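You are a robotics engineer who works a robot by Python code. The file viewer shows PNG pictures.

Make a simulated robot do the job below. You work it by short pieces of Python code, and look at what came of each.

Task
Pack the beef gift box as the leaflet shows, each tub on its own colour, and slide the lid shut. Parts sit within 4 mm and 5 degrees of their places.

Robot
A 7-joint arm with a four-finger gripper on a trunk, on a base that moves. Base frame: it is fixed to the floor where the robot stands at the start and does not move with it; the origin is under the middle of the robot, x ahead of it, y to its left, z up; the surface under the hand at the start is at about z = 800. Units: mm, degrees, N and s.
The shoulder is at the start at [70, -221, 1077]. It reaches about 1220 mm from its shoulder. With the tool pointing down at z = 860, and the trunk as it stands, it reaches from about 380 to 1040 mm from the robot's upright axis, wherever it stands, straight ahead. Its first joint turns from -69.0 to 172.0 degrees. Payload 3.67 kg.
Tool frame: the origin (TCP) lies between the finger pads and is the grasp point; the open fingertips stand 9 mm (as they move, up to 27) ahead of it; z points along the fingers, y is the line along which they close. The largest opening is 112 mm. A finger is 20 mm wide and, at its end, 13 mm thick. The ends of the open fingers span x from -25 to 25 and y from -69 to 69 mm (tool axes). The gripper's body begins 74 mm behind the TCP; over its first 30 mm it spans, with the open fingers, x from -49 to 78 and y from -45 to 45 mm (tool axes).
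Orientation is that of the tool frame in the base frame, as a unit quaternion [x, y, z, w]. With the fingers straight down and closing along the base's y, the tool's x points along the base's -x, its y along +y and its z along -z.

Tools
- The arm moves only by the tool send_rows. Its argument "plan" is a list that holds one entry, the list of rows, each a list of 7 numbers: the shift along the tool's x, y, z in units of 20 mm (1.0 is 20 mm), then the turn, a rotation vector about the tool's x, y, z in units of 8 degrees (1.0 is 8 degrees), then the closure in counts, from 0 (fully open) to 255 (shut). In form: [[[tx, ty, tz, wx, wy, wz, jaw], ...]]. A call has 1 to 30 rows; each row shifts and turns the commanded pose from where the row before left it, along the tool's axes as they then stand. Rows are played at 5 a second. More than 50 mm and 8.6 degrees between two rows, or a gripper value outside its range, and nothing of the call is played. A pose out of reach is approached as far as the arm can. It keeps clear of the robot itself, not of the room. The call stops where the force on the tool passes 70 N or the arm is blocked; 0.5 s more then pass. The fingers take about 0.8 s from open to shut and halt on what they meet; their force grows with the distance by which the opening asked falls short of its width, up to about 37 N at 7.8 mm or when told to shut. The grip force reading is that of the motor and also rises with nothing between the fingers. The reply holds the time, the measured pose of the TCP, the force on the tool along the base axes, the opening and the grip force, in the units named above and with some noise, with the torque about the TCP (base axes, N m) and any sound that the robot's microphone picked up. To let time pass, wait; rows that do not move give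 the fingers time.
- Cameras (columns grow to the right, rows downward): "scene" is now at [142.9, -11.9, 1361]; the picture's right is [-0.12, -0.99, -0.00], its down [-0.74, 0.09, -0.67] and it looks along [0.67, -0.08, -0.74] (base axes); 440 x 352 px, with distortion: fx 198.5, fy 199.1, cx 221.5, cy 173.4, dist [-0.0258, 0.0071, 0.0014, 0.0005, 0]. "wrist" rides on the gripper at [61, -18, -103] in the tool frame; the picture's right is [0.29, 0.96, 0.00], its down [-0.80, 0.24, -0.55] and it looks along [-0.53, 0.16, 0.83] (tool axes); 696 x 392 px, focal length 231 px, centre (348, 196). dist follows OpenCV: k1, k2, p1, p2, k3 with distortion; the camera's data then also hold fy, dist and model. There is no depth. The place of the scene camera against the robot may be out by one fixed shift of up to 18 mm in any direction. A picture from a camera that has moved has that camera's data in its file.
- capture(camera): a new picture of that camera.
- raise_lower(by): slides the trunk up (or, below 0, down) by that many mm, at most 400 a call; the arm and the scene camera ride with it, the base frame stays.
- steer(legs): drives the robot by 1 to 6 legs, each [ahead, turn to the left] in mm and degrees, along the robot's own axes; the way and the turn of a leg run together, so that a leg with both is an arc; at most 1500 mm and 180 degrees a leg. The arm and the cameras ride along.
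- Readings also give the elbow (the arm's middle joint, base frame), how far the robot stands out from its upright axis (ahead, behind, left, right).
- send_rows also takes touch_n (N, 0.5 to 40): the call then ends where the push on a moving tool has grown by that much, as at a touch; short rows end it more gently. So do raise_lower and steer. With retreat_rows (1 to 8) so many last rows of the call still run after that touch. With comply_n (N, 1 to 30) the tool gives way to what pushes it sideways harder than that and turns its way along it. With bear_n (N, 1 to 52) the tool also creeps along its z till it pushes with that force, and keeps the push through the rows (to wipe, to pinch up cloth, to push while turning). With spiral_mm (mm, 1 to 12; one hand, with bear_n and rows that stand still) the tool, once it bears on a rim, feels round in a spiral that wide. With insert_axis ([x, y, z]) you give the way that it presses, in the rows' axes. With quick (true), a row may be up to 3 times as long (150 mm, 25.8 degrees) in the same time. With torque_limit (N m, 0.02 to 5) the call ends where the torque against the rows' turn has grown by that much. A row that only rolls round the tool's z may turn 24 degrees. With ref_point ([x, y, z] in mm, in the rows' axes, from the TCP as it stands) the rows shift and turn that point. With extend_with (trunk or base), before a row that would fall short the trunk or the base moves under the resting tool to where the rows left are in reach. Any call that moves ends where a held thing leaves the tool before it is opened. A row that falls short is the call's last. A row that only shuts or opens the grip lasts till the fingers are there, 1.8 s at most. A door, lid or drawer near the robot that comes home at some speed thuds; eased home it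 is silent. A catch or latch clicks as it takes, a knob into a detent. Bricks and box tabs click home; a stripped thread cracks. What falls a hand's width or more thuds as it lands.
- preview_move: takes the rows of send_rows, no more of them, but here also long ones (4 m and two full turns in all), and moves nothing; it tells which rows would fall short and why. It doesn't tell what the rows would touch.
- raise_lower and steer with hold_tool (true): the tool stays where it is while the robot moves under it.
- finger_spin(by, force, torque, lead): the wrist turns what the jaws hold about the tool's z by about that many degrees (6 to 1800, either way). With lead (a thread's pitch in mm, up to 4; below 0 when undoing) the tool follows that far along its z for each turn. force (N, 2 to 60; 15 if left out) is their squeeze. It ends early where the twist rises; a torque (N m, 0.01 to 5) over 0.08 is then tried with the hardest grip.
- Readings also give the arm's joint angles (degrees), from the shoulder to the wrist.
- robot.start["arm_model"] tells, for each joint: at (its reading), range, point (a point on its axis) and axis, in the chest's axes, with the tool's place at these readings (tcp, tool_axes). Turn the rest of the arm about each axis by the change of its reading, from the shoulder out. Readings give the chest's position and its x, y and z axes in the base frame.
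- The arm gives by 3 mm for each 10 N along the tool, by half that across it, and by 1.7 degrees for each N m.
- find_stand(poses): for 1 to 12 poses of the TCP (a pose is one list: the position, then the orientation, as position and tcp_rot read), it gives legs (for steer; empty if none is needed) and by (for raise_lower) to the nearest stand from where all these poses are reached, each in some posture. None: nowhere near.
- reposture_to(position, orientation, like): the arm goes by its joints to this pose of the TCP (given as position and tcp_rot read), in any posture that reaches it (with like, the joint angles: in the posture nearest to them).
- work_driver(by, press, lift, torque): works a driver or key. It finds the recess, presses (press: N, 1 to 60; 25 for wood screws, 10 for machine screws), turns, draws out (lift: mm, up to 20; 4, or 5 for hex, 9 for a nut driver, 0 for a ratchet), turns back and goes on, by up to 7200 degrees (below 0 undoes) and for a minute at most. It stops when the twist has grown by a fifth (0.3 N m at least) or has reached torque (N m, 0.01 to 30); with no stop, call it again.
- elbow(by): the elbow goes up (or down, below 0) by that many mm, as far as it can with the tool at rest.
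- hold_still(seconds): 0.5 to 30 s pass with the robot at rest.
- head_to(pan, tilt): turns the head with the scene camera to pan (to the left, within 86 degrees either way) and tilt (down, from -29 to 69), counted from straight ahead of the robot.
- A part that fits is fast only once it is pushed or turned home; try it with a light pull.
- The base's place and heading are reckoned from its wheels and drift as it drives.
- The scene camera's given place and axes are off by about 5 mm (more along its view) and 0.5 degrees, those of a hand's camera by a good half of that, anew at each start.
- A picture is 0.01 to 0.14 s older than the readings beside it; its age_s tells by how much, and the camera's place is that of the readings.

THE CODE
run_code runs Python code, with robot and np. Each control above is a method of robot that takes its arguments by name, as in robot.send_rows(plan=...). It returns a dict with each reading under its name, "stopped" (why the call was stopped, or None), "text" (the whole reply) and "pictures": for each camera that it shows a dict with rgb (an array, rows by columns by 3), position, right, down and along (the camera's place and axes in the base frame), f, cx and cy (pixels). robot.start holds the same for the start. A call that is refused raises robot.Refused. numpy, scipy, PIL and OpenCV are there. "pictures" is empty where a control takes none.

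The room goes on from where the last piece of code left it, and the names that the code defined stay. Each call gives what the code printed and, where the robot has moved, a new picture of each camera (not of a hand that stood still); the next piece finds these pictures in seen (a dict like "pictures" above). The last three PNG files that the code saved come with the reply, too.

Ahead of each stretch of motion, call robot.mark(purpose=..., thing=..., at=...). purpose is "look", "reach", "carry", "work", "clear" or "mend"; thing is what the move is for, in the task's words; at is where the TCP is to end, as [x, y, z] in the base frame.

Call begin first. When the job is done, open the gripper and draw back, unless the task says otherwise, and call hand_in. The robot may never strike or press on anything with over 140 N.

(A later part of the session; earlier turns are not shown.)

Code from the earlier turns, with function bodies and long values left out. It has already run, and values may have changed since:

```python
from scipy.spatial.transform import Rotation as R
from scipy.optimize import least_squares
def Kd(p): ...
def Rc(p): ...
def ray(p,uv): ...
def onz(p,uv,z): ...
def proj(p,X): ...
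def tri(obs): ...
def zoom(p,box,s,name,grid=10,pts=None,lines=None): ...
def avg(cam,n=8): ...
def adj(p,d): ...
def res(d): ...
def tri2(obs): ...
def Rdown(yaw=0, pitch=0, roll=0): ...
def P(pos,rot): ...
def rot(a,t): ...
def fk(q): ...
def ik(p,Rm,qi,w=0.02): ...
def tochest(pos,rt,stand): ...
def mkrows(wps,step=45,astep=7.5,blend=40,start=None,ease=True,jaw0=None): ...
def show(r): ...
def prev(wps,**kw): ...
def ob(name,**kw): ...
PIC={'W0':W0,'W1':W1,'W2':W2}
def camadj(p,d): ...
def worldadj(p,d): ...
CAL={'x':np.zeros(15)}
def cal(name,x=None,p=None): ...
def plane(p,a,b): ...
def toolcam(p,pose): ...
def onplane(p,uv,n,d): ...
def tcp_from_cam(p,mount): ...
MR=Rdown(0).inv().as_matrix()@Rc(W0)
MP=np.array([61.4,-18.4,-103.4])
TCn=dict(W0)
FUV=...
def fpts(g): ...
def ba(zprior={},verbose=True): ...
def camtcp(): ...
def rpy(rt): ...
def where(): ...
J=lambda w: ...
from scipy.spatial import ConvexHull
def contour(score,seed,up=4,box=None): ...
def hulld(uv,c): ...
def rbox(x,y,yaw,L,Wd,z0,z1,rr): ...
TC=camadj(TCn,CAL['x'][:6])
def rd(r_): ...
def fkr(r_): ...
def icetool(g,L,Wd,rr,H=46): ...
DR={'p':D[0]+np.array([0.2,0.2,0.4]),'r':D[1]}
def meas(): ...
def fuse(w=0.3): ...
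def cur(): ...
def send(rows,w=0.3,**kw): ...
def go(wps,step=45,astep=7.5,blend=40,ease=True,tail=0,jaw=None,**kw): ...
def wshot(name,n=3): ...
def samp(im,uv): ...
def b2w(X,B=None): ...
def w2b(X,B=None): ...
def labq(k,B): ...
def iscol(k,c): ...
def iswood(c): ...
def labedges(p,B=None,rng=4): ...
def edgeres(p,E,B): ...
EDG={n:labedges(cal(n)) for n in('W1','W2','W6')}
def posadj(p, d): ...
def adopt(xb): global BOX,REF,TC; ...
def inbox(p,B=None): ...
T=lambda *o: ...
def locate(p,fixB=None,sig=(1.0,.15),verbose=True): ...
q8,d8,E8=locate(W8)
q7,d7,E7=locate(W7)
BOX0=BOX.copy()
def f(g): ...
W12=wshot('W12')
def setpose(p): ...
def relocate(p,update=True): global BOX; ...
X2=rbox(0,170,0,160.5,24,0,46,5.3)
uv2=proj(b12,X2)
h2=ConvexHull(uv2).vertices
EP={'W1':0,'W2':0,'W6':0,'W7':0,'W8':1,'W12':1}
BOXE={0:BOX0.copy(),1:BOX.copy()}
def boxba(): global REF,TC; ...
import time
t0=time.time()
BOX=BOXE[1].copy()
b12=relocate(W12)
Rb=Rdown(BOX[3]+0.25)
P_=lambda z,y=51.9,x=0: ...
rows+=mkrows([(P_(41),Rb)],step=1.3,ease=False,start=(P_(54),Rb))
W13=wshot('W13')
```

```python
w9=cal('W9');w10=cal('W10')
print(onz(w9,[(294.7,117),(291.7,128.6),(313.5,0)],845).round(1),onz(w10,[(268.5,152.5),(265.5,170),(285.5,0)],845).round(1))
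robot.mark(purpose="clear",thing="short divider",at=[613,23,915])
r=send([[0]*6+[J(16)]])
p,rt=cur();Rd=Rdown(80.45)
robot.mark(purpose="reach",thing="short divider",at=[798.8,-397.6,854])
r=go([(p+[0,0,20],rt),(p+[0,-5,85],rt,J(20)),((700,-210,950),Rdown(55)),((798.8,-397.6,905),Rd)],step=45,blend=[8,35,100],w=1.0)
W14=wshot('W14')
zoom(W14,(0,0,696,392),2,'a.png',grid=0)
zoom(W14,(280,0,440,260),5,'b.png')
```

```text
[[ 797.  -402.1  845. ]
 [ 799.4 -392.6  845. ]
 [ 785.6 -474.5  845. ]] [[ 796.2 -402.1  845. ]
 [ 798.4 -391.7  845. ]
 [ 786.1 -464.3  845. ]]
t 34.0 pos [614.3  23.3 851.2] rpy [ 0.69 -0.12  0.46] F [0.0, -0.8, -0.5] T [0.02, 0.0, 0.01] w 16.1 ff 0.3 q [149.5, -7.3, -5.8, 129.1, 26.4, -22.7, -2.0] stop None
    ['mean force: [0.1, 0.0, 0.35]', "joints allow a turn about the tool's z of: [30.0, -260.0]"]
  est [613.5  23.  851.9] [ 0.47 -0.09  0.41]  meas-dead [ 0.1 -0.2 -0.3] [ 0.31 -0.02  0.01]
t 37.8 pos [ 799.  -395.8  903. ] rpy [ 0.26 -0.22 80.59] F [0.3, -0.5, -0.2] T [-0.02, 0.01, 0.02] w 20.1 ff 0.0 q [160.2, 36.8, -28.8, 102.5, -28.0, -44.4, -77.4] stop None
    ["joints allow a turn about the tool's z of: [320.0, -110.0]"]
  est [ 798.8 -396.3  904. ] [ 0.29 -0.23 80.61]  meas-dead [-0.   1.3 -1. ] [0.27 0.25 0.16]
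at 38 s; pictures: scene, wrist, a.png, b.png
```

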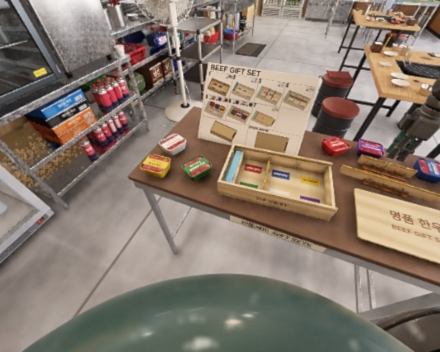

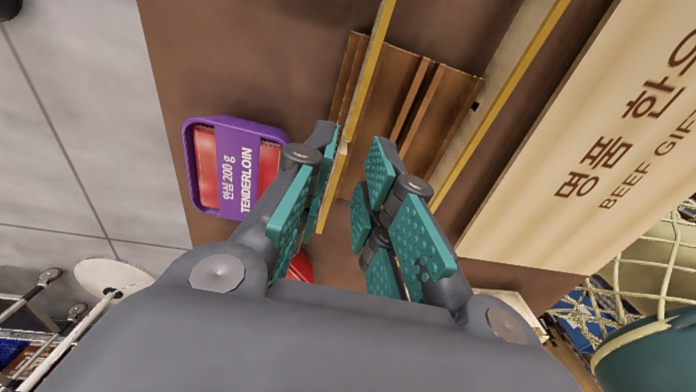

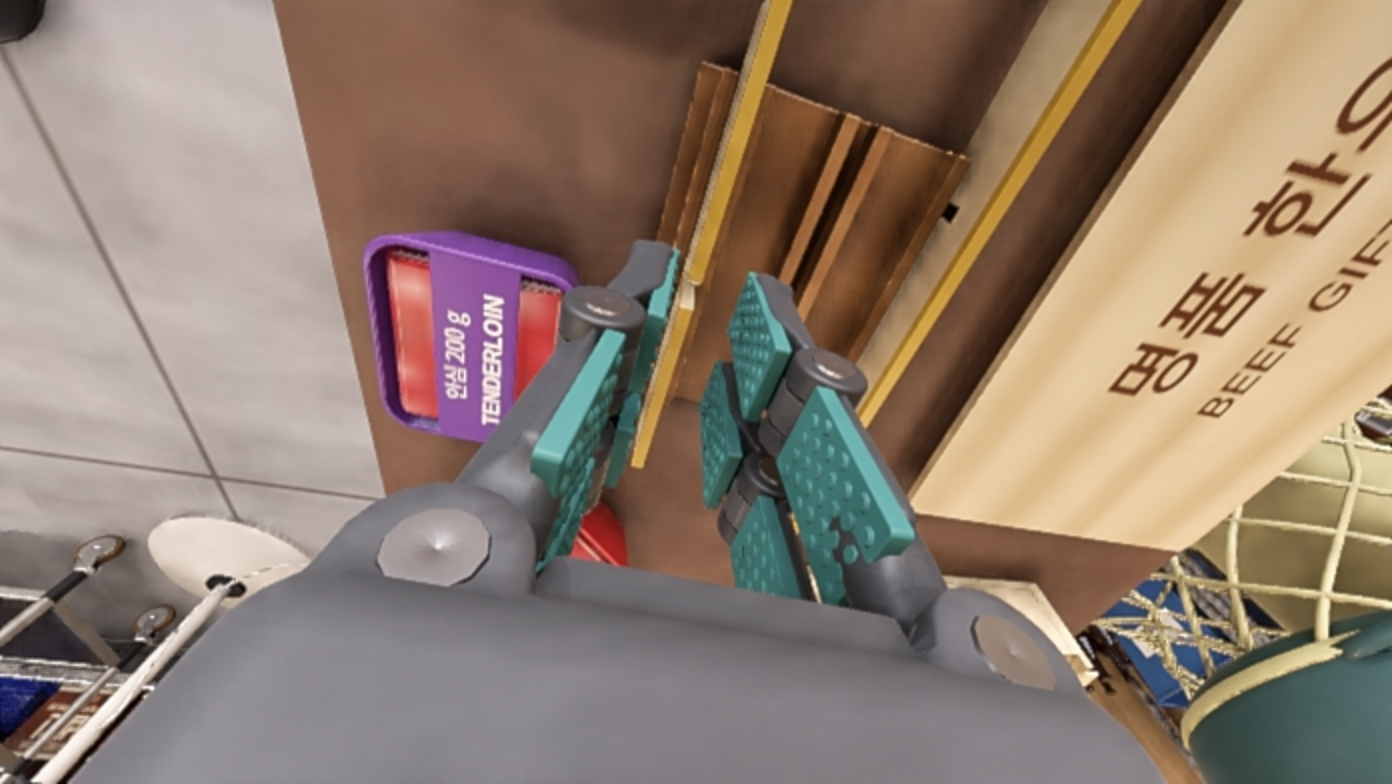

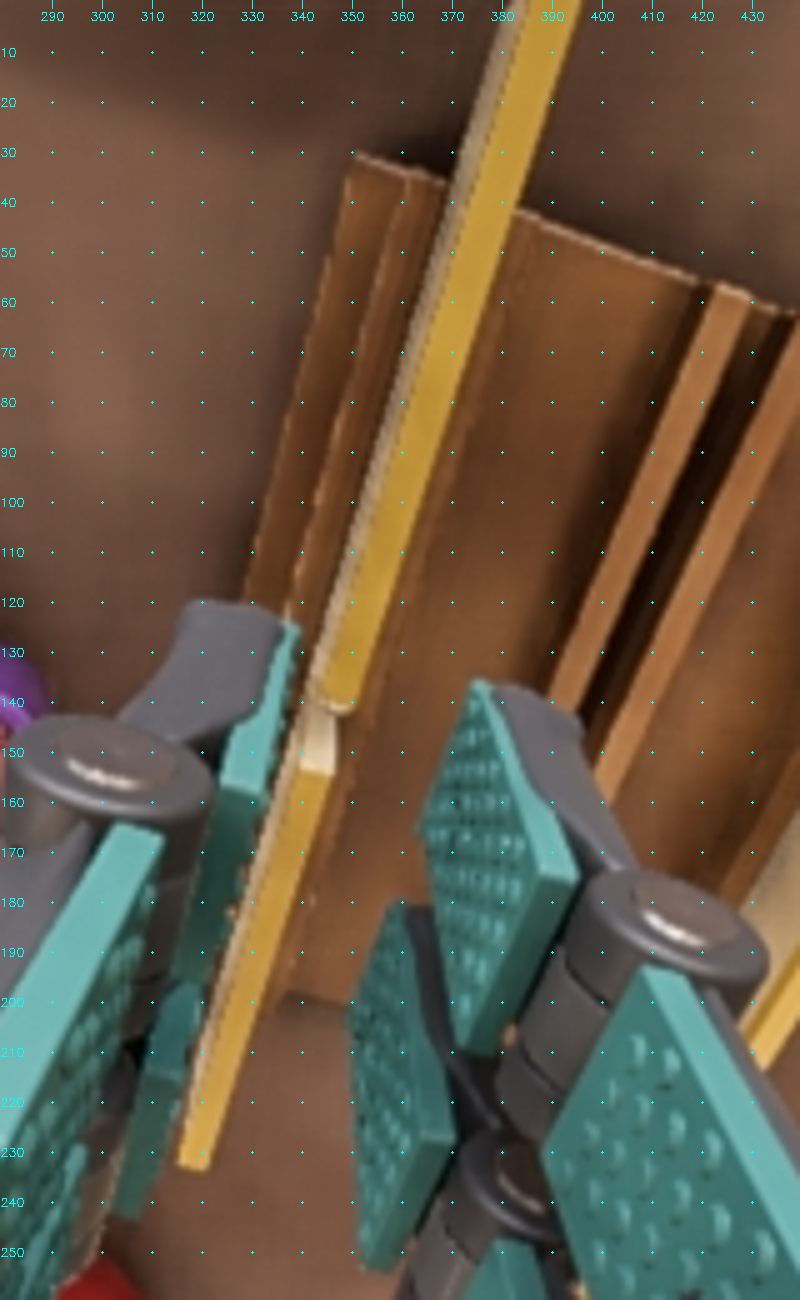

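```python
w14=cal('W14')
for z in (843,845,847):
    X=onz(w14,[(346.8,141.5),(342.8,153.7),(318,233),(390.7,0)],z);c=X[:2].mean(0);d=X[2]-X[3]
    print(z,c.round(1),np.linalg.norm(X[2]-c).round(1),np.degrees(np.arctan2(d[1],d[0])).round(2))
X=onz(w14,[(346.8,141.5),(342.8,153.7),(318,233),(390.7,0)],845);c=X[:2].mean(0);d=X[2]-X[3]
Rd=Rdown(np.degrees(np.arctan2(d[1],d[0])));g=c+[0,0,9]
r=go([(g+[0,0,25],Rd),(g,Rd,J(16))],step=20)
W15=wshot('W15',2)
zoom(W15,(290,0,430,290),4,'a.png')
```

```text
843 [ 799.3 -395.1  843. ] 89.5 80.46
845 [ 799.3 -395.9  845. ] 88.4 80.46
847 [ 799.4 -396.8  847. ] 87.3 80.46
t 39.1 pos [ 799.8 -396.6  853.6] rpy [-0.17  0.15 80.67] F [0.2, 0.3, 0.5] T [-0.02, -0.07, -0.03] w 16.6 ff 0.0 q [155.8, 38.4, -28.1, 102.9, -29.1, -39.2, -76.5] stop None
    ["joints allow a turn about the tool's z of: [320.0, -120.0]"]
  est [ 799.4 -396.3  853.9] [-0.08  0.03 80.52]  meas-dead [ 0.2 -1.2 -0.3] [-0.14 -0.23  0.19]
at 39 s; pictures: scene, wrist, a.png
```

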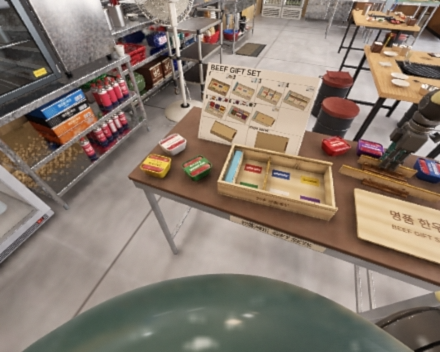

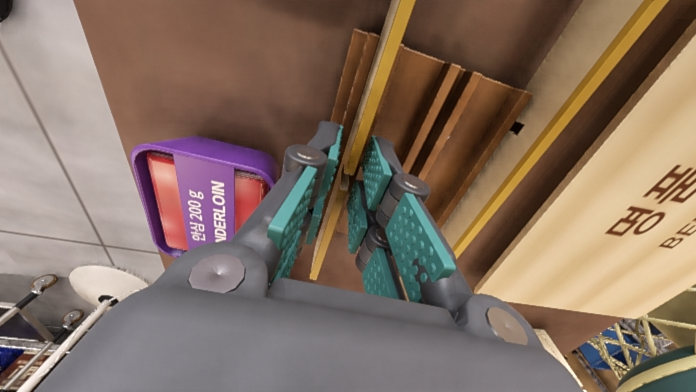

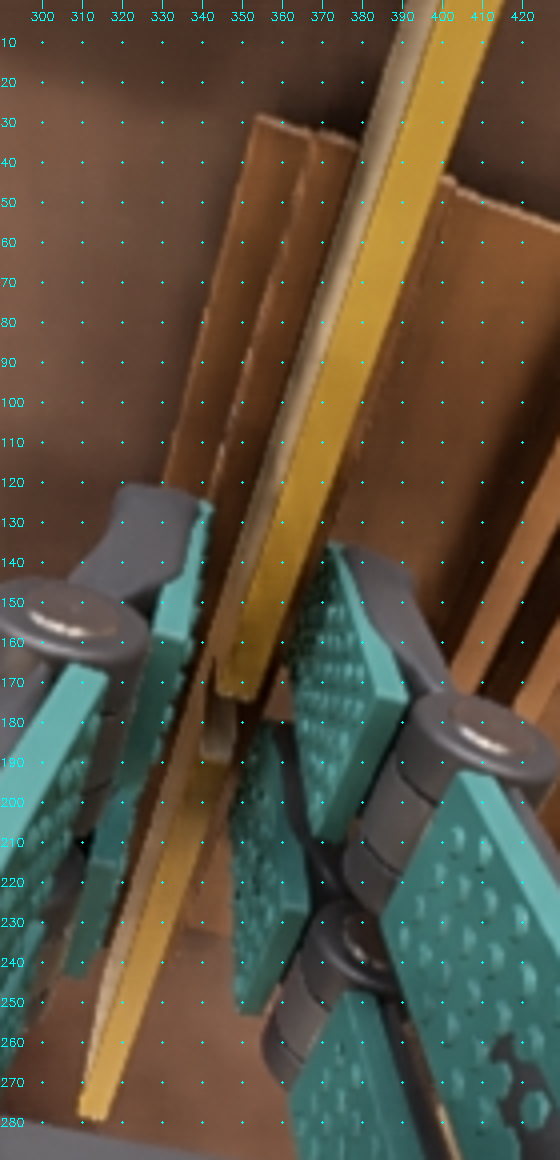

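```python
print(onz(TC,[(348,173.5),(343,189),(312.5,279),(406.5,0)],9).round(1))
r=send([[0]*6+[255]])
p,rt=cur();Rb=Rdown(BOX[3]+.25);t=b2w([0,-51.1,114])
robot.mark(purpose="carry",thing="short divider",at=[float(t[0]),float(t[1]),852])
r=go([(p+[0,0,25],rt),(p+[0,0,85],rt),((660,-190,945),Rdown(20)),(t,Rb)],step=42,blend=[10,40,70],w=1.0)
W16=wshot('W16');b16=relocate(W16)
zoom(W16,(0,0,696,392),2,'b.png',grid=0,lines=[proj(b16,[(-90,y,37),(90,y,37)]) for y in(49,54)])
zoom(W16,(290,0,430,290),4,'c.png')
```

```text
[[  5.5   0.1   9. ]
 [ -4.8   0.2   9. ]
 [-88.6   0.3   9. ]
 [ 80.9  -0.    9. ]]
t 39.7 pos [ 800.  -396.5  854.1] rpy [-0.17  0.15 80.67] F [-0.7, 0.4, 0.0] T [0.02, 0.01, 0.01] w 5.1 ff 35.2 q [155.9, 38.4, -28.2, 103.0, -29.1, -39.2, -76.5] stop None
    ['mean force: [0.05, -0.15, 0.34]', "joints allow a turn about the tool's z of: [320.0, -120.0]"]
  est [ 799.4 -396.6  853.8] [-0.11  0.04 80.55]  meas-dead [ 0.  -1.  -0.2] [-0.06 -0.12  0.1 ]
t 43.2 pos [615.  -78.5 916.6] rpy [-0.46 -0.23  0.46] F [0.1, 0.5, -0.4] T [0.01, 0.0, 0.0] w 5.1 ff 34.9 q [157.7, -3.4, -16.0, 132.1, 18.4, -28.2, -6.3] stop None
    ["joints allow a turn about the tool's z of: [50.0, -250.0]"]
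  est [614.9 -79.6 917.4] [-0.49 -0.24  0.56]  meas-dead [ 0.7  0.4 -2.3] [-0.49 -0.25 -0.01]
relocate n 311 dbox [-0.94 -1.09 -0.05] dtool z,rx,ry [ 0.64 -0.17 -0.01] rms 0.17 box [613.04 -29.98 805.73   0.26]
  tool in box [  1.7 -49.6 112.4] [-0.66 -0.25  0.3 ]
at 43 s; pictures: scene, wrist, b.png, c.png
```

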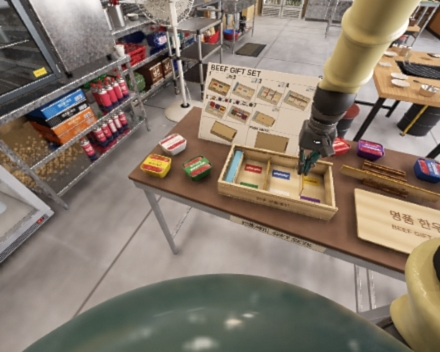

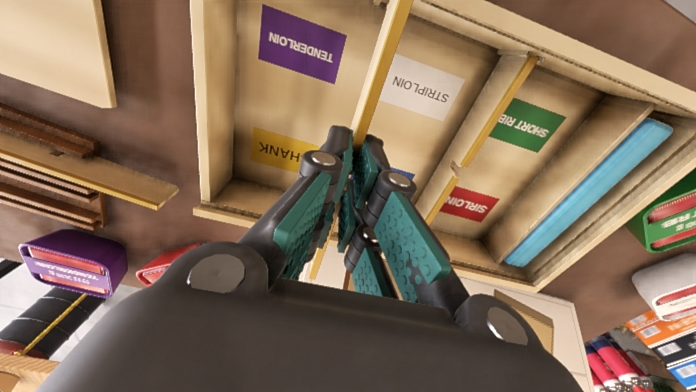

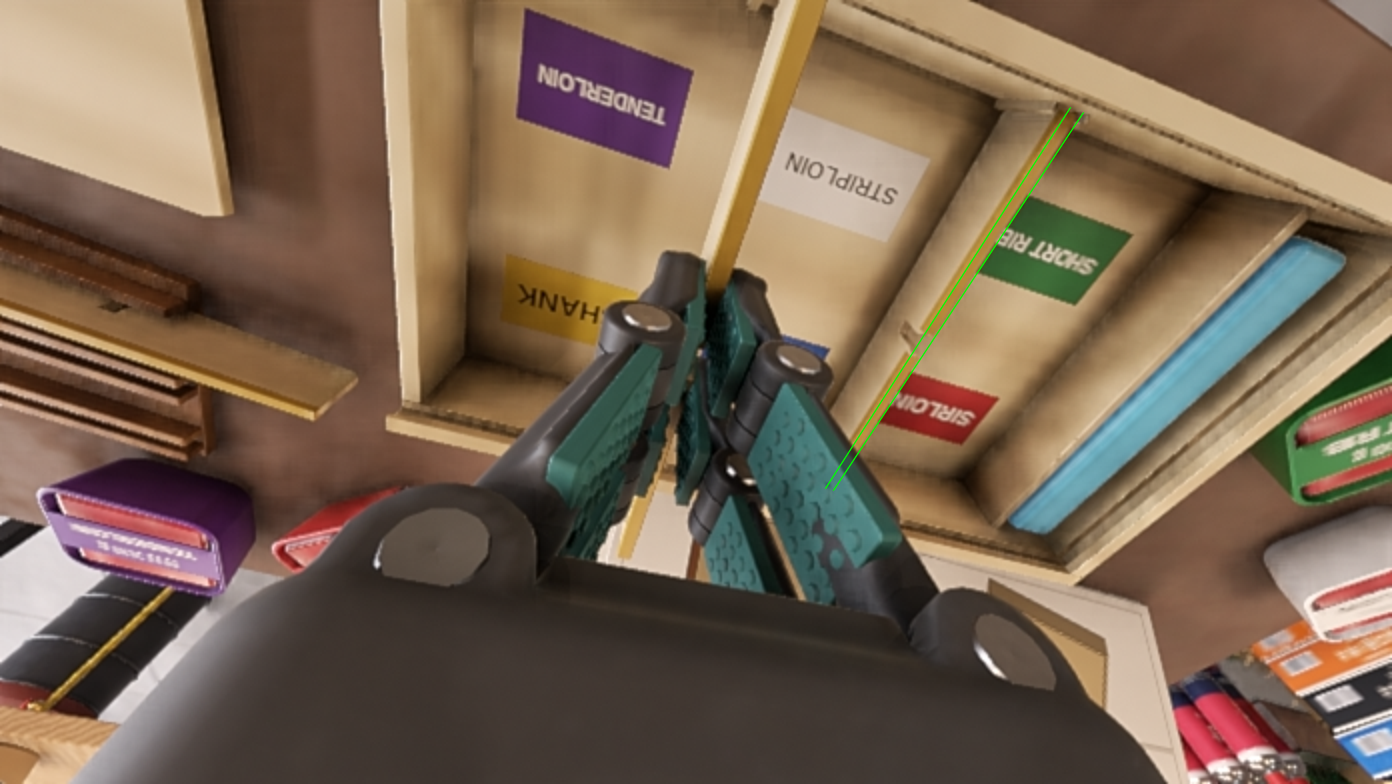

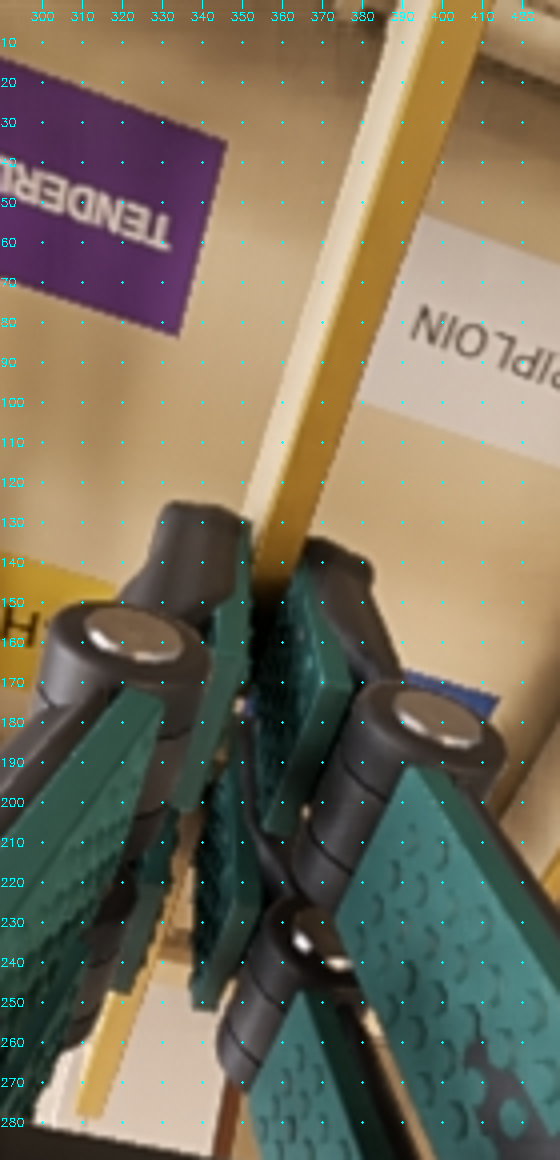

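```python
Rb=R.from_euler('xy',[-0.3,-0.05],degrees=True)*Rdown(BOX[3]+0.2)
P_=lambda z,y=-51.1,x=0.2:b2w([x,y,z])
rows=mkrows([(P_(110),Rb)],step=4,ease=False)
rows+=mkrows([(P_(52),Rb)],step=4.5,ease=False,start=(P_(110),Rb))
rows+=mkrows([(P_(42),Rb)],step=1.3,ease=False,start=(P_(52),Rb))
r=send(rows,touch_n=4);print(w2b(DR['p']).round(1))
W17=wshot('W17');b17=relocate(W17)
zoom(W17,(0,0,696,392),2,'a.png',grid=0)
zoom(W16,(0,100,200,240),7,'b.png')
```

```text
t 48.1 pos [613.9 -80.2 851. ] rpy [ 0.34 -0.    0.57] F [0.8, 1.0, 0.8] T [0.02, 0.0, -0.01] w 5.1 ff 34.7 q [150.9, 1.0, -14.2, 132.9, 19.1, -19.5, -7.3] stop stopped in row 22: the force on the tool changed by as much as was asked; the commanded pose now lies on the row's line, as far along as the tool got
    ["joints allow a turn about the tool's z of: [80.0, -250.0]", "stopped in row 22: the force on the tool changed by as much as was asked; the commanded pose now lies on the row's line, as far along as the tool got"]
  est [614.1 -80.9 851.5] [ 0.29 -0.03  0.57]  meas-dead [0.6 0.2 3.8] [0.59 0.02 0.11]
[  0.8 -50.9  45.8]
relocate n 308 dbox [0.87 0.4  0.01] dtool z,rx,ry [ 0.45 -0.06  0.01] rms 0.15 box [613.91 -29.59 805.73   0.27]
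  tool in box [ -0.1 -51.3  46.2] [ 0.23 -0.02  0.29]
at 48 s; pictures: scene, wrist, a.png, b.png
```

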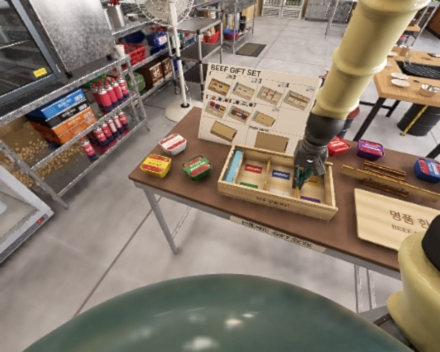

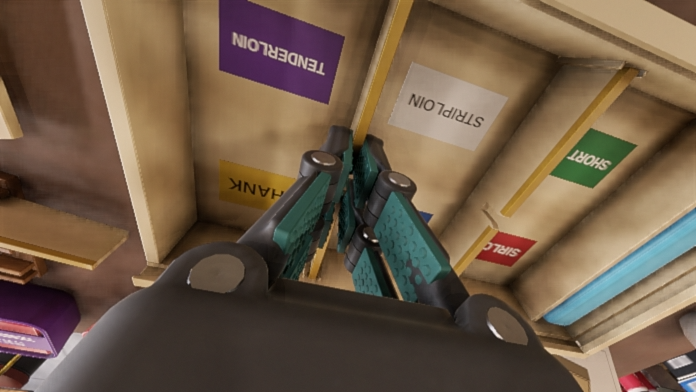

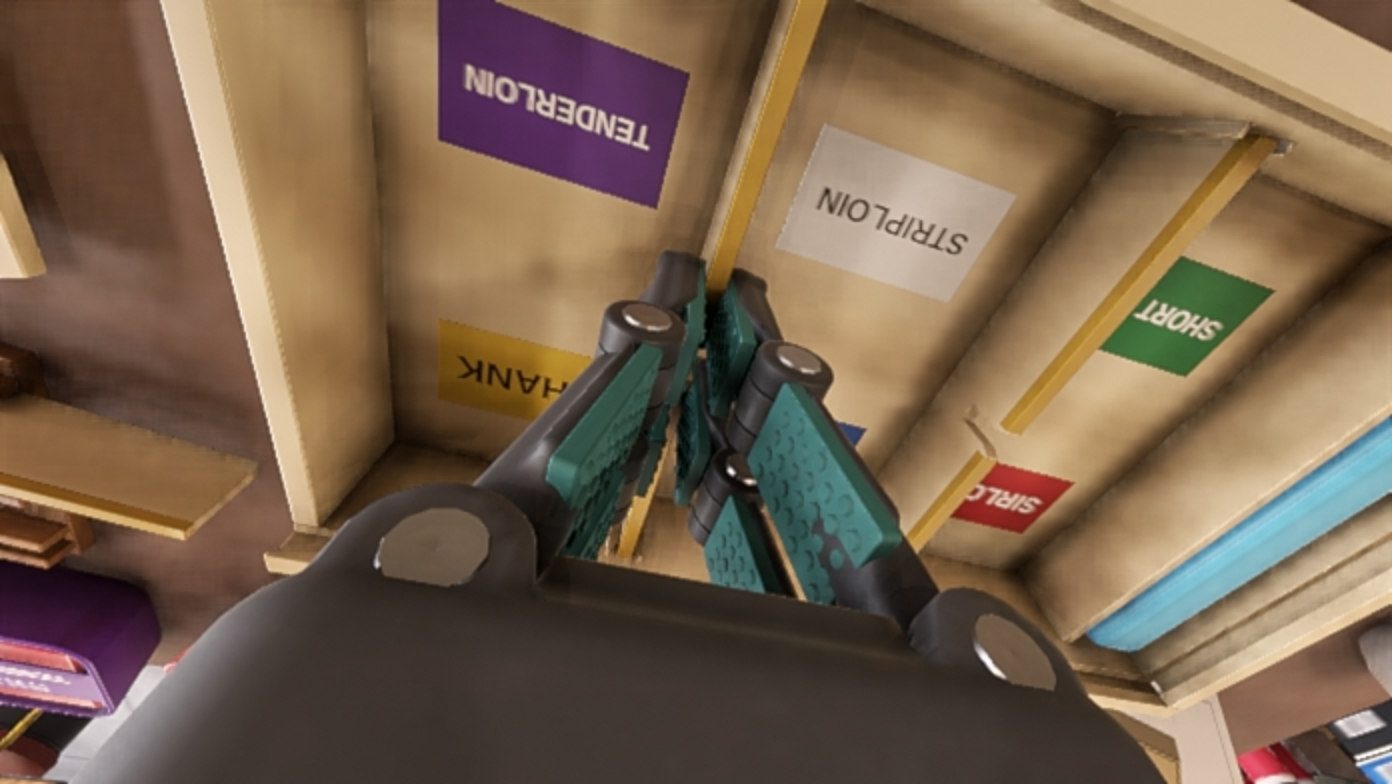

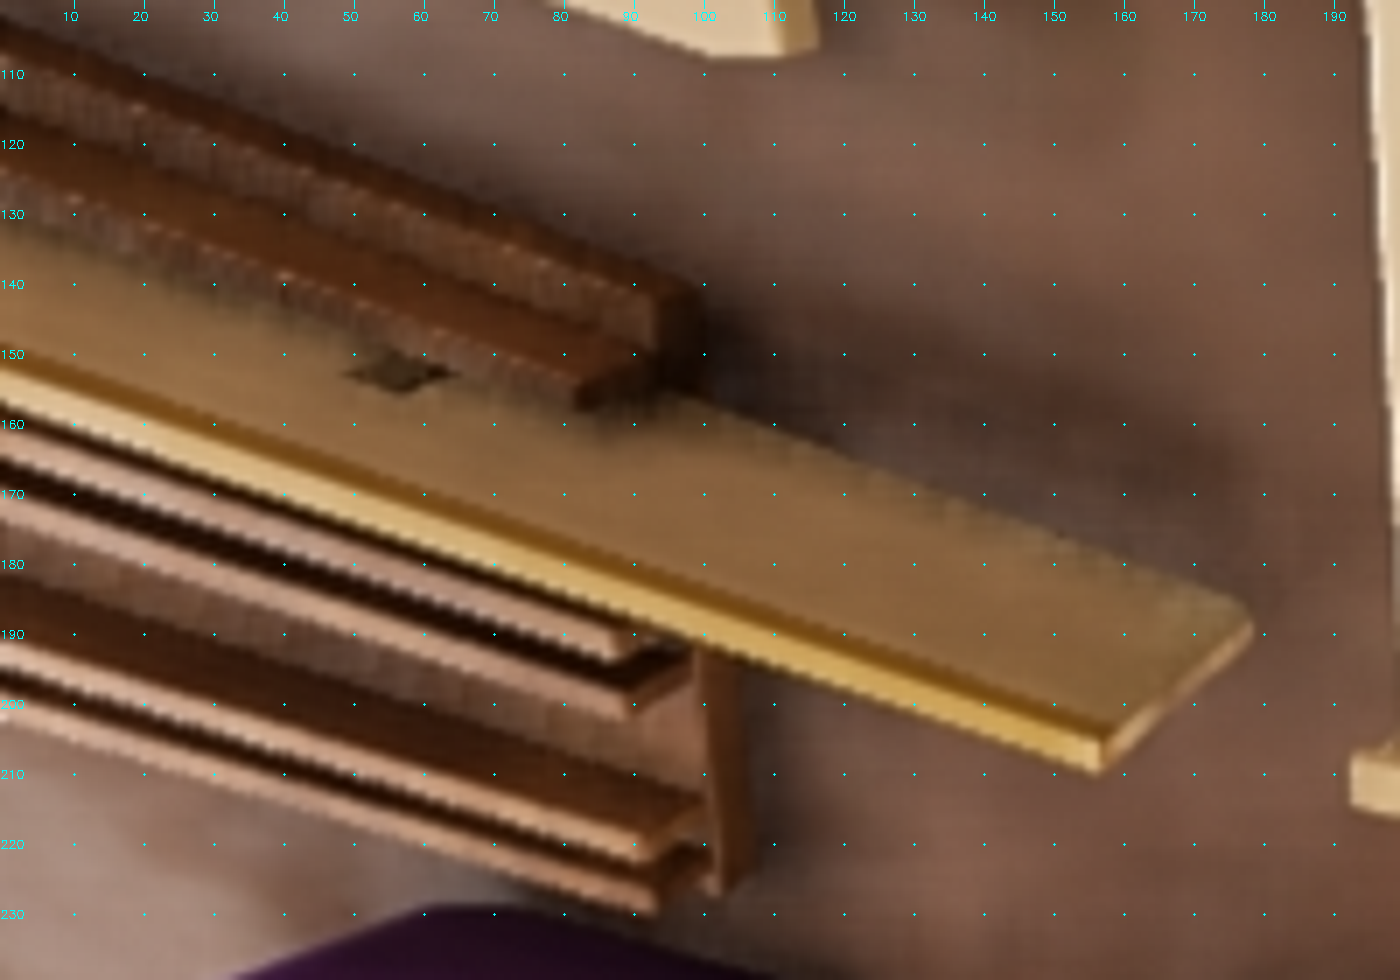

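```python
robot.mark(purpose="clear",thing="short divider",at=[614,-81,915])
r=send([[0]*6+[J(16)]])
p,rt=cur();Rd=Rdown(80.45)
robot.mark(purpose="reach",thing="long divider",at=[710.2,-382.6,854])
r=go([(p+[0,0,20],rt),(p+[0,-5,80],rt,J(24)),((665,-240,940),Rdown(50)),((710.2,-382.6,922),Rd)],step=45,blend=[8,35,80],w=1.0)
W18=wshot('W18')
zoom(W18,(0,0,696,392),2,'a.png',grid=0)
zoom(W18,(280,0,440,290),4.5,'b.png')
```

```text
t 48.6 pos [612.7 -80.5 851.5] rpy [0.34 0.11 0.57] F [0.5, -0.6, 0.3] T [0.02, 0.0, -0.01] w 15.9 ff 0.0 q [150.9, 1.1, -14.2, 133.0, 19.1, -19.4, -7.4] stop None
    ['mean force: [-0.01, -0.07, 0.51]', "joints allow a turn about the tool's z of: [80.0, -250.0]"]
  est [613.8 -81.  851.8] [ 0.25 -0.    0.58]  meas-dead [-0.9 -0.1 -0.3] [0.08 0.07 0.03]
t 52.0 pos [ 708.7 -382.3  920.7] rpy [ 0.34 -0.13 80.34] F [-0.4, 0.3, -0.8] T [0.0, 0.01, 0.01] w 23.7 ff 0.0 q [165.9, 28.5, -36.6, 115.6, -21.6, -37.7, -82.2] stop None
    ["joints allow a turn about the tool's z of: [330.0, -100.0]"]
  est [ 708.2 -382.7  921. ] [ 0.27 -0.16 80.37]  meas-dead [-2.  -0.1 -1. ] [ 0.2   0.24 -0.07]
at 52 s; pictures: scene, wrist, a.png, b.png
```

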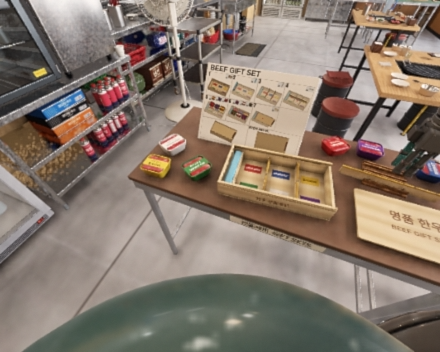

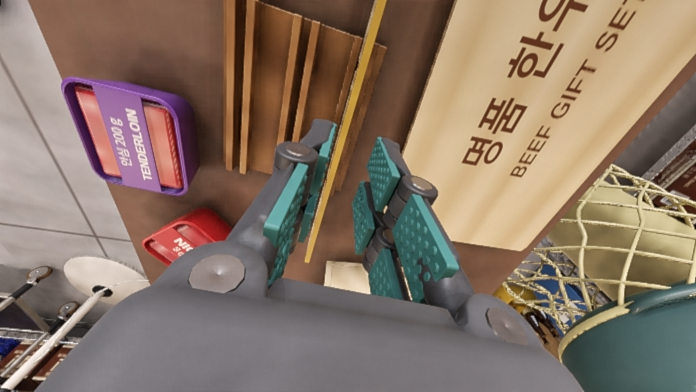

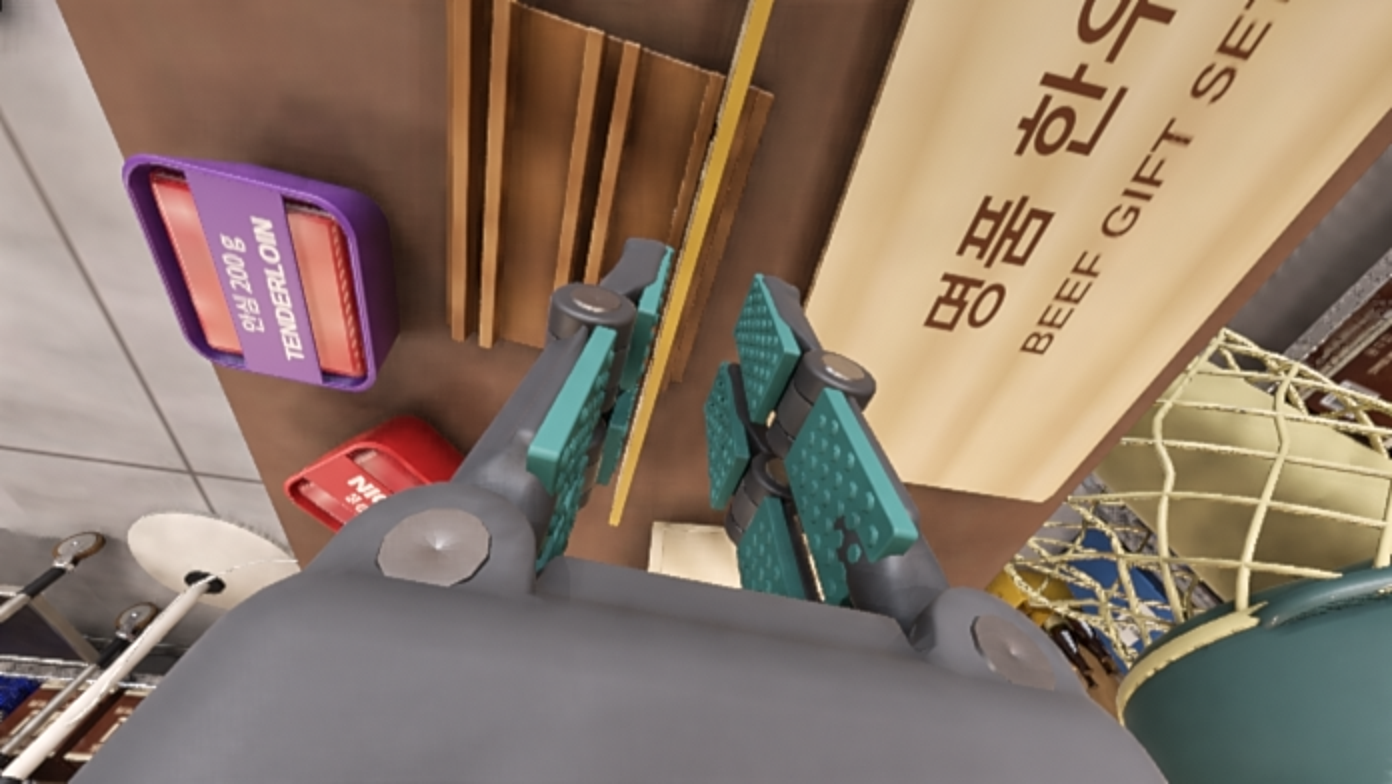

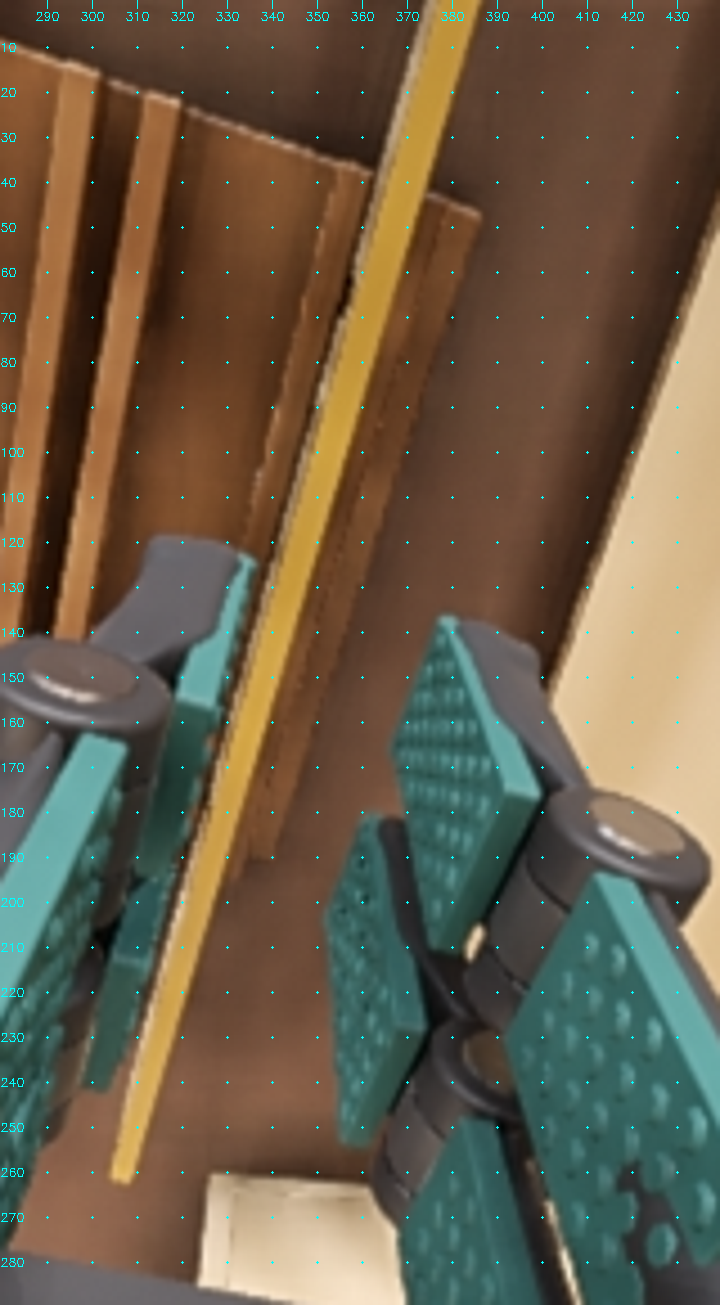

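```python
u=np.array([np.cos(np.radians(80.45)),np.sin(np.radians(80.45)),0]);nn=np.array([u[1],-u[0],0]);C0=np.array([710.2,-382.6,0])
sn=lambda X:np.c_[(np.atleast_2d(X)-C0)@u,(np.atleast_2d(X)-C0)@nn,np.atleast_2d(X)[:,2]].round(1).tolist()
w18=cal('W18');w15=cal('W15');w16=cal('W16')
print('W18',sn(onz(w18,[(306.4,262.2),(381.2,0),(343.5,130)],845)),'rack end',sn(onz(w18,[(297,14.8),(316,21),(356,36)],820)),sn(onz(w18,[(229.5,169.3),(242,173)],820)))
print('W9 end',sn(onz(w9,[(346.5,265.2)],845)),'rack end',sn(onz(w9,[(365,40),(418,59.3)],820)),'sh1 notch',sn(onz(w9,[(348.5,133.2),(345,144.4)],845)))
print('W1',sn(onz(REF['W1'],[(332,122.5)],845)),'W16',sn(onz(w16,[(157,207.5)],845)),'W0',sn(onz(cal('W0'),[(307.5,179.3)],845)))
for nm,w,uv,re in(('W9',w9,[(414.5,81),(413,89.5)],(418,59.3)),('W10',w10,[(451,98.5),(447,110)],(456,65)),('W14',w14,[(477,102),(473.5,110)],(481,77)),('W15',w15,[(520,122),(513.5,132.5)],(528,92.5))):
    print(nm,sn(onplane(w,uv,nn,C0@nn+2.5)),sn(onz(w,[re],820)))
print('W16 notch',sn(onplane(w16,[(48.5,153),(56.5,156)],nn,C0@nn-2.5)))
zoom(W15,(470,70,560,160),10,'a.png',grid=5)
```

```text
W18 [[152.1, 0.3, 845.0], [-88.1, 2.0, 845.0], [-7.1, 1.8, 845.0]] rack end [[-67.5, 53.2, 820.0], [-68.0, 39.8, 820.0], [-67.8, 10.3, 820.0]] [[70.1, 96.3, 820.0], [70.9, 84.4, 820.0]]
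W9 end [[149.3, 0.5, 845.0]] rack end [[-68.7, 51.2, 820.0], [-68.9, 7.3, 820.0]] sh1 notch [[-4.7, 44.8, 845.0], [5.3, 44.8, 845.0]]
W1 [[150.0, 2.4, 845.0]] W16 [[151.7, -3.6, 845.0]] W0 [[-154.4, 0.5, 845.0]]
W9 [[-54.0, 2.5, 817.6], [-48.2, 2.5, 823.2]] [[-68.9, 7.3, 820.0]]
W10 [[-54.1, 2.5, 824.4], [-48.5, 2.5, 826.6]] [[-68.9, 6.5, 820.0]]
W14 [[-53.1, 2.5, 821.7], [-47.4, 2.5, 823.1]] [[-68.7, 8.8, 820.0]]
W15 [[-53.1, 2.5, 822.6], [-47.0, 2.5, 823.2]] [[-67.5, 7.2, 820.0]]
W16 notch [[47.5, -2.5, 824.5], [53.8, -2.5, 824.7]]
at 52 s; pictures: a.png
```

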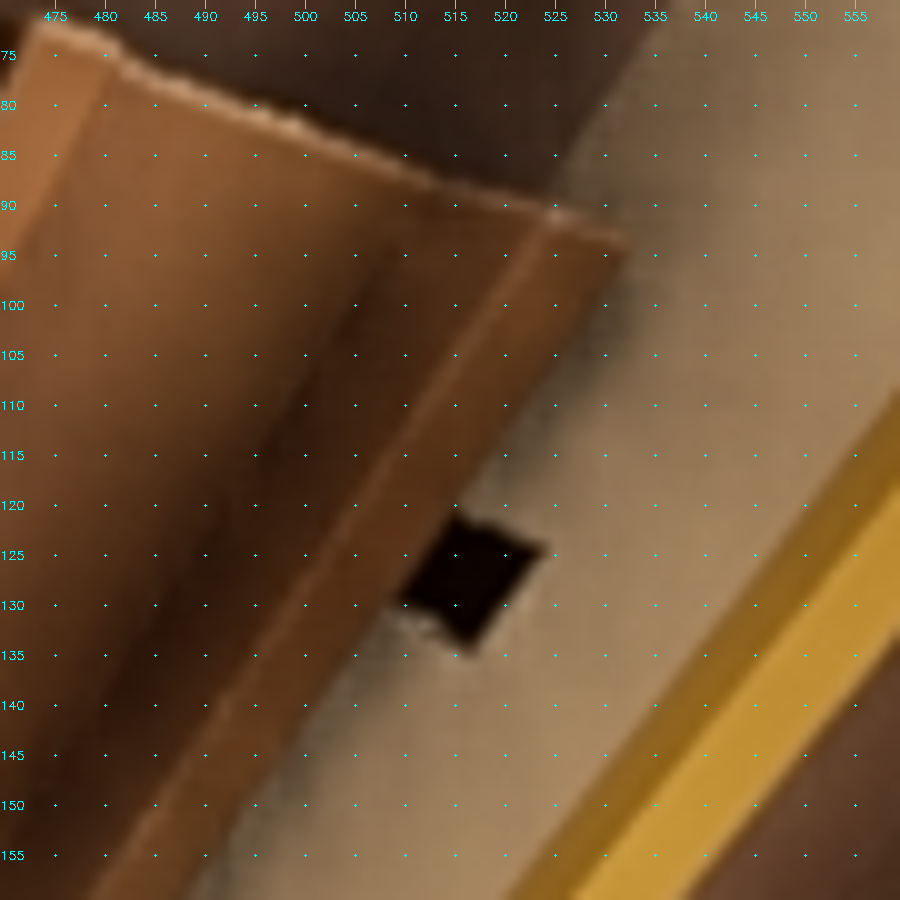

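```python
g=C0+1.4*u+1.5*nn+[0,0,854];Rd=Rdown(80.7)
r=go([(g+[0,0,30],Rd,J(20)),(g,Rd,J(16))],step=22)
W19=wshot('W19',3)
zoom(W19,(290,0,450,290),4.5,'a.png')
```

```text
t 53.3 pos [ 713.6 -382.8  854.2] rpy [-0.09  0.07 80.34] F [0.1, 0.2, -1.3] T [-0.03, 0.02, 0.03] w 15.3 ff 0.1 q [159.4, 31.5, -35.2, 115.7, -23.0, -30.6, -80.9] stop None
    ["joints allow a turn about the tool's z of: [330.0, -110.0]"]
  est [ 712.3 -381.7  854.1] [-0.05  0.03 80.61]  meas-dead [ 1.3 -0.7  0.2] [-0.12 -0.14 -0.3 ]
at 53 s; pictures: scene, wrist, a.png
```

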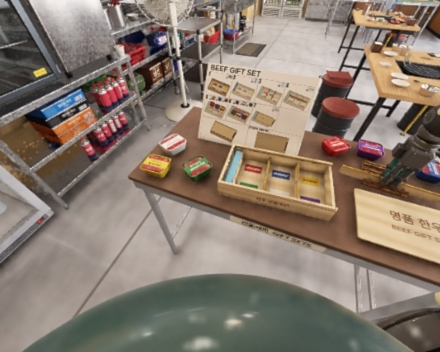

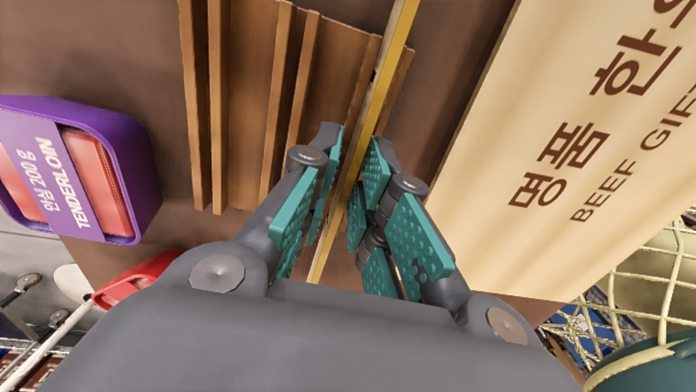

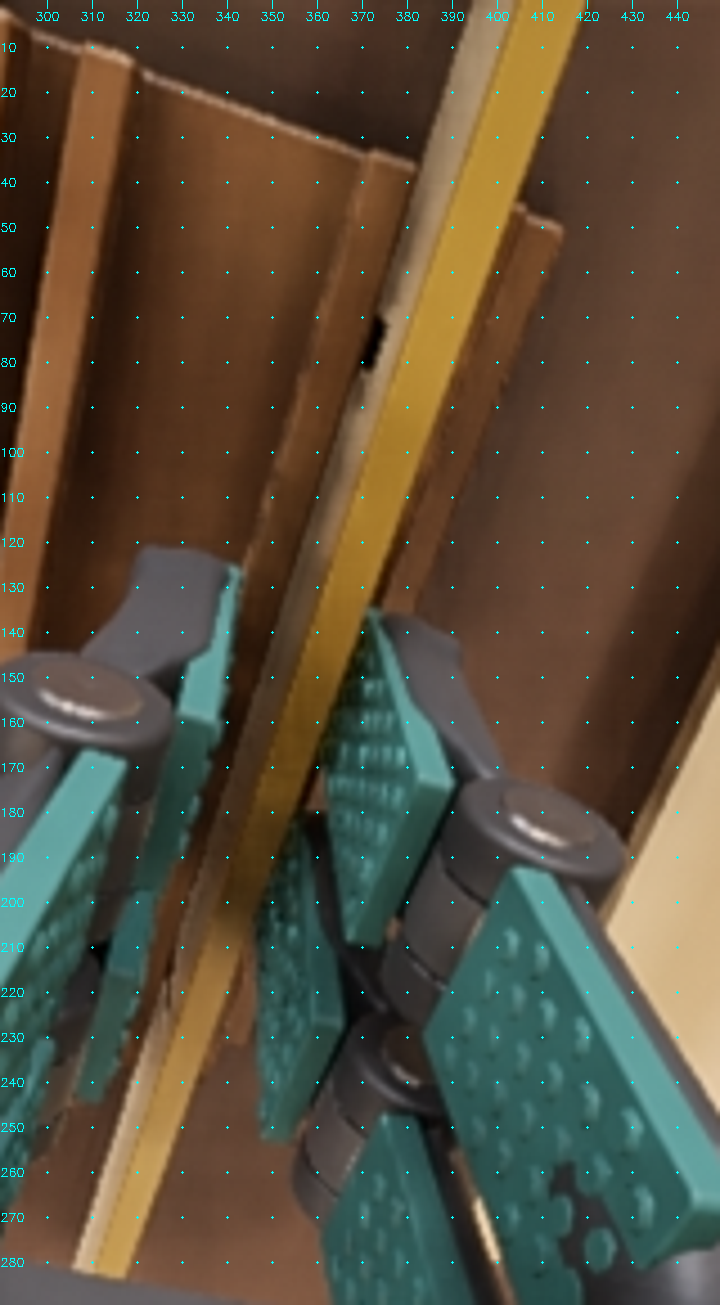

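```python
print('top',onz(TC,[(411.5,0),(313.3,283)],9).round(1),'notch',onz(TC,[(374,70),(371.5,81.5)],31).round(1),'rack',onz(TC,[(376,34)],34).round(1))
r=send([[0,1.9/20,0,0,0,0,J(10)],[0]*6+[255]])
W20=wshot('W20',2)
p,rt=cur();Rb=Rdown(BOX[3]+90.25);t=b2w([0,0,114])
robot.mark(purpose="carry",thing="long divider",at=[float(t[0]),float(t[1]),852])
r=go([(p+[0,0,25],rt),(p+[0,0,80],rt),((635,-130,935),Rb),(t,Rb)],step=42,blend=[10,40,70],w=1.0)
W21=wshot('W21');b21=relocate(W21)
zoom(W21,(0,0,696,392),2,'b.png',grid=0)
zoom(W21,(290,0,450,290),4.5,'c.png')
```

```text
top [[ 81.4   1.7   9. ]
 [-93.2   1.9   9. ]] notch [[54.8 -1.  31. ]
 [49.5 -0.4 31. ]] rack [[69.3 -5.1 34. ]]
t 53.9 pos [ 711.5 -381.8  853.9] rpy [-0.09  0.07 80.34] F [-0.5, -0.1, 1.0] T [0.0, -0.04, -0.03] w 5.1 ff 35.3 q [159.6, 31.4, -35.4, 116.1, -23.0, -30.4, -80.9] stop None
    ["joints allow a turn about the tool's z of: [330.0, -110.0]"]
  est [ 710.6 -381.5  854. ] [-0.07  0.04 80.55]  meas-dead [ 0.4 -0.5 -0.1] [-0.05 -0.08 -0.19]
t 57.1 pos [613.8 -31.1 918.4] rpy [ 0.08  0.24 90.49] F [-0.3, -1.6, -0.9] T [0.01, 0.0, -0.02] w 5.1 ff 35.2 q [159.0, 6.1, -4.4, 130.7, -9.2, -28.3, -64.3] stop None
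    ["joints allow a turn about the tool's z of: [100.0, -160.0]"]
  est [613.6 -30.4 918.7] [-0.01  0.25 90.48]  meas-dead [-0.4 -0.8 -1. ] [-0.25 -0.01 -0.05]
relocate n 203 dbox [-1.39  1.56 -0.06] dtool z,rx,ry [ 0.26  0.08 -0.12] rms 0.19 box [612.52 -28.02 805.73   0.21]
  tool in box [  1.   -2.4 113.3] [-0.13  0.17 90.27]
at 57 s; pictures: scene, wrist, b.png, c.png
```

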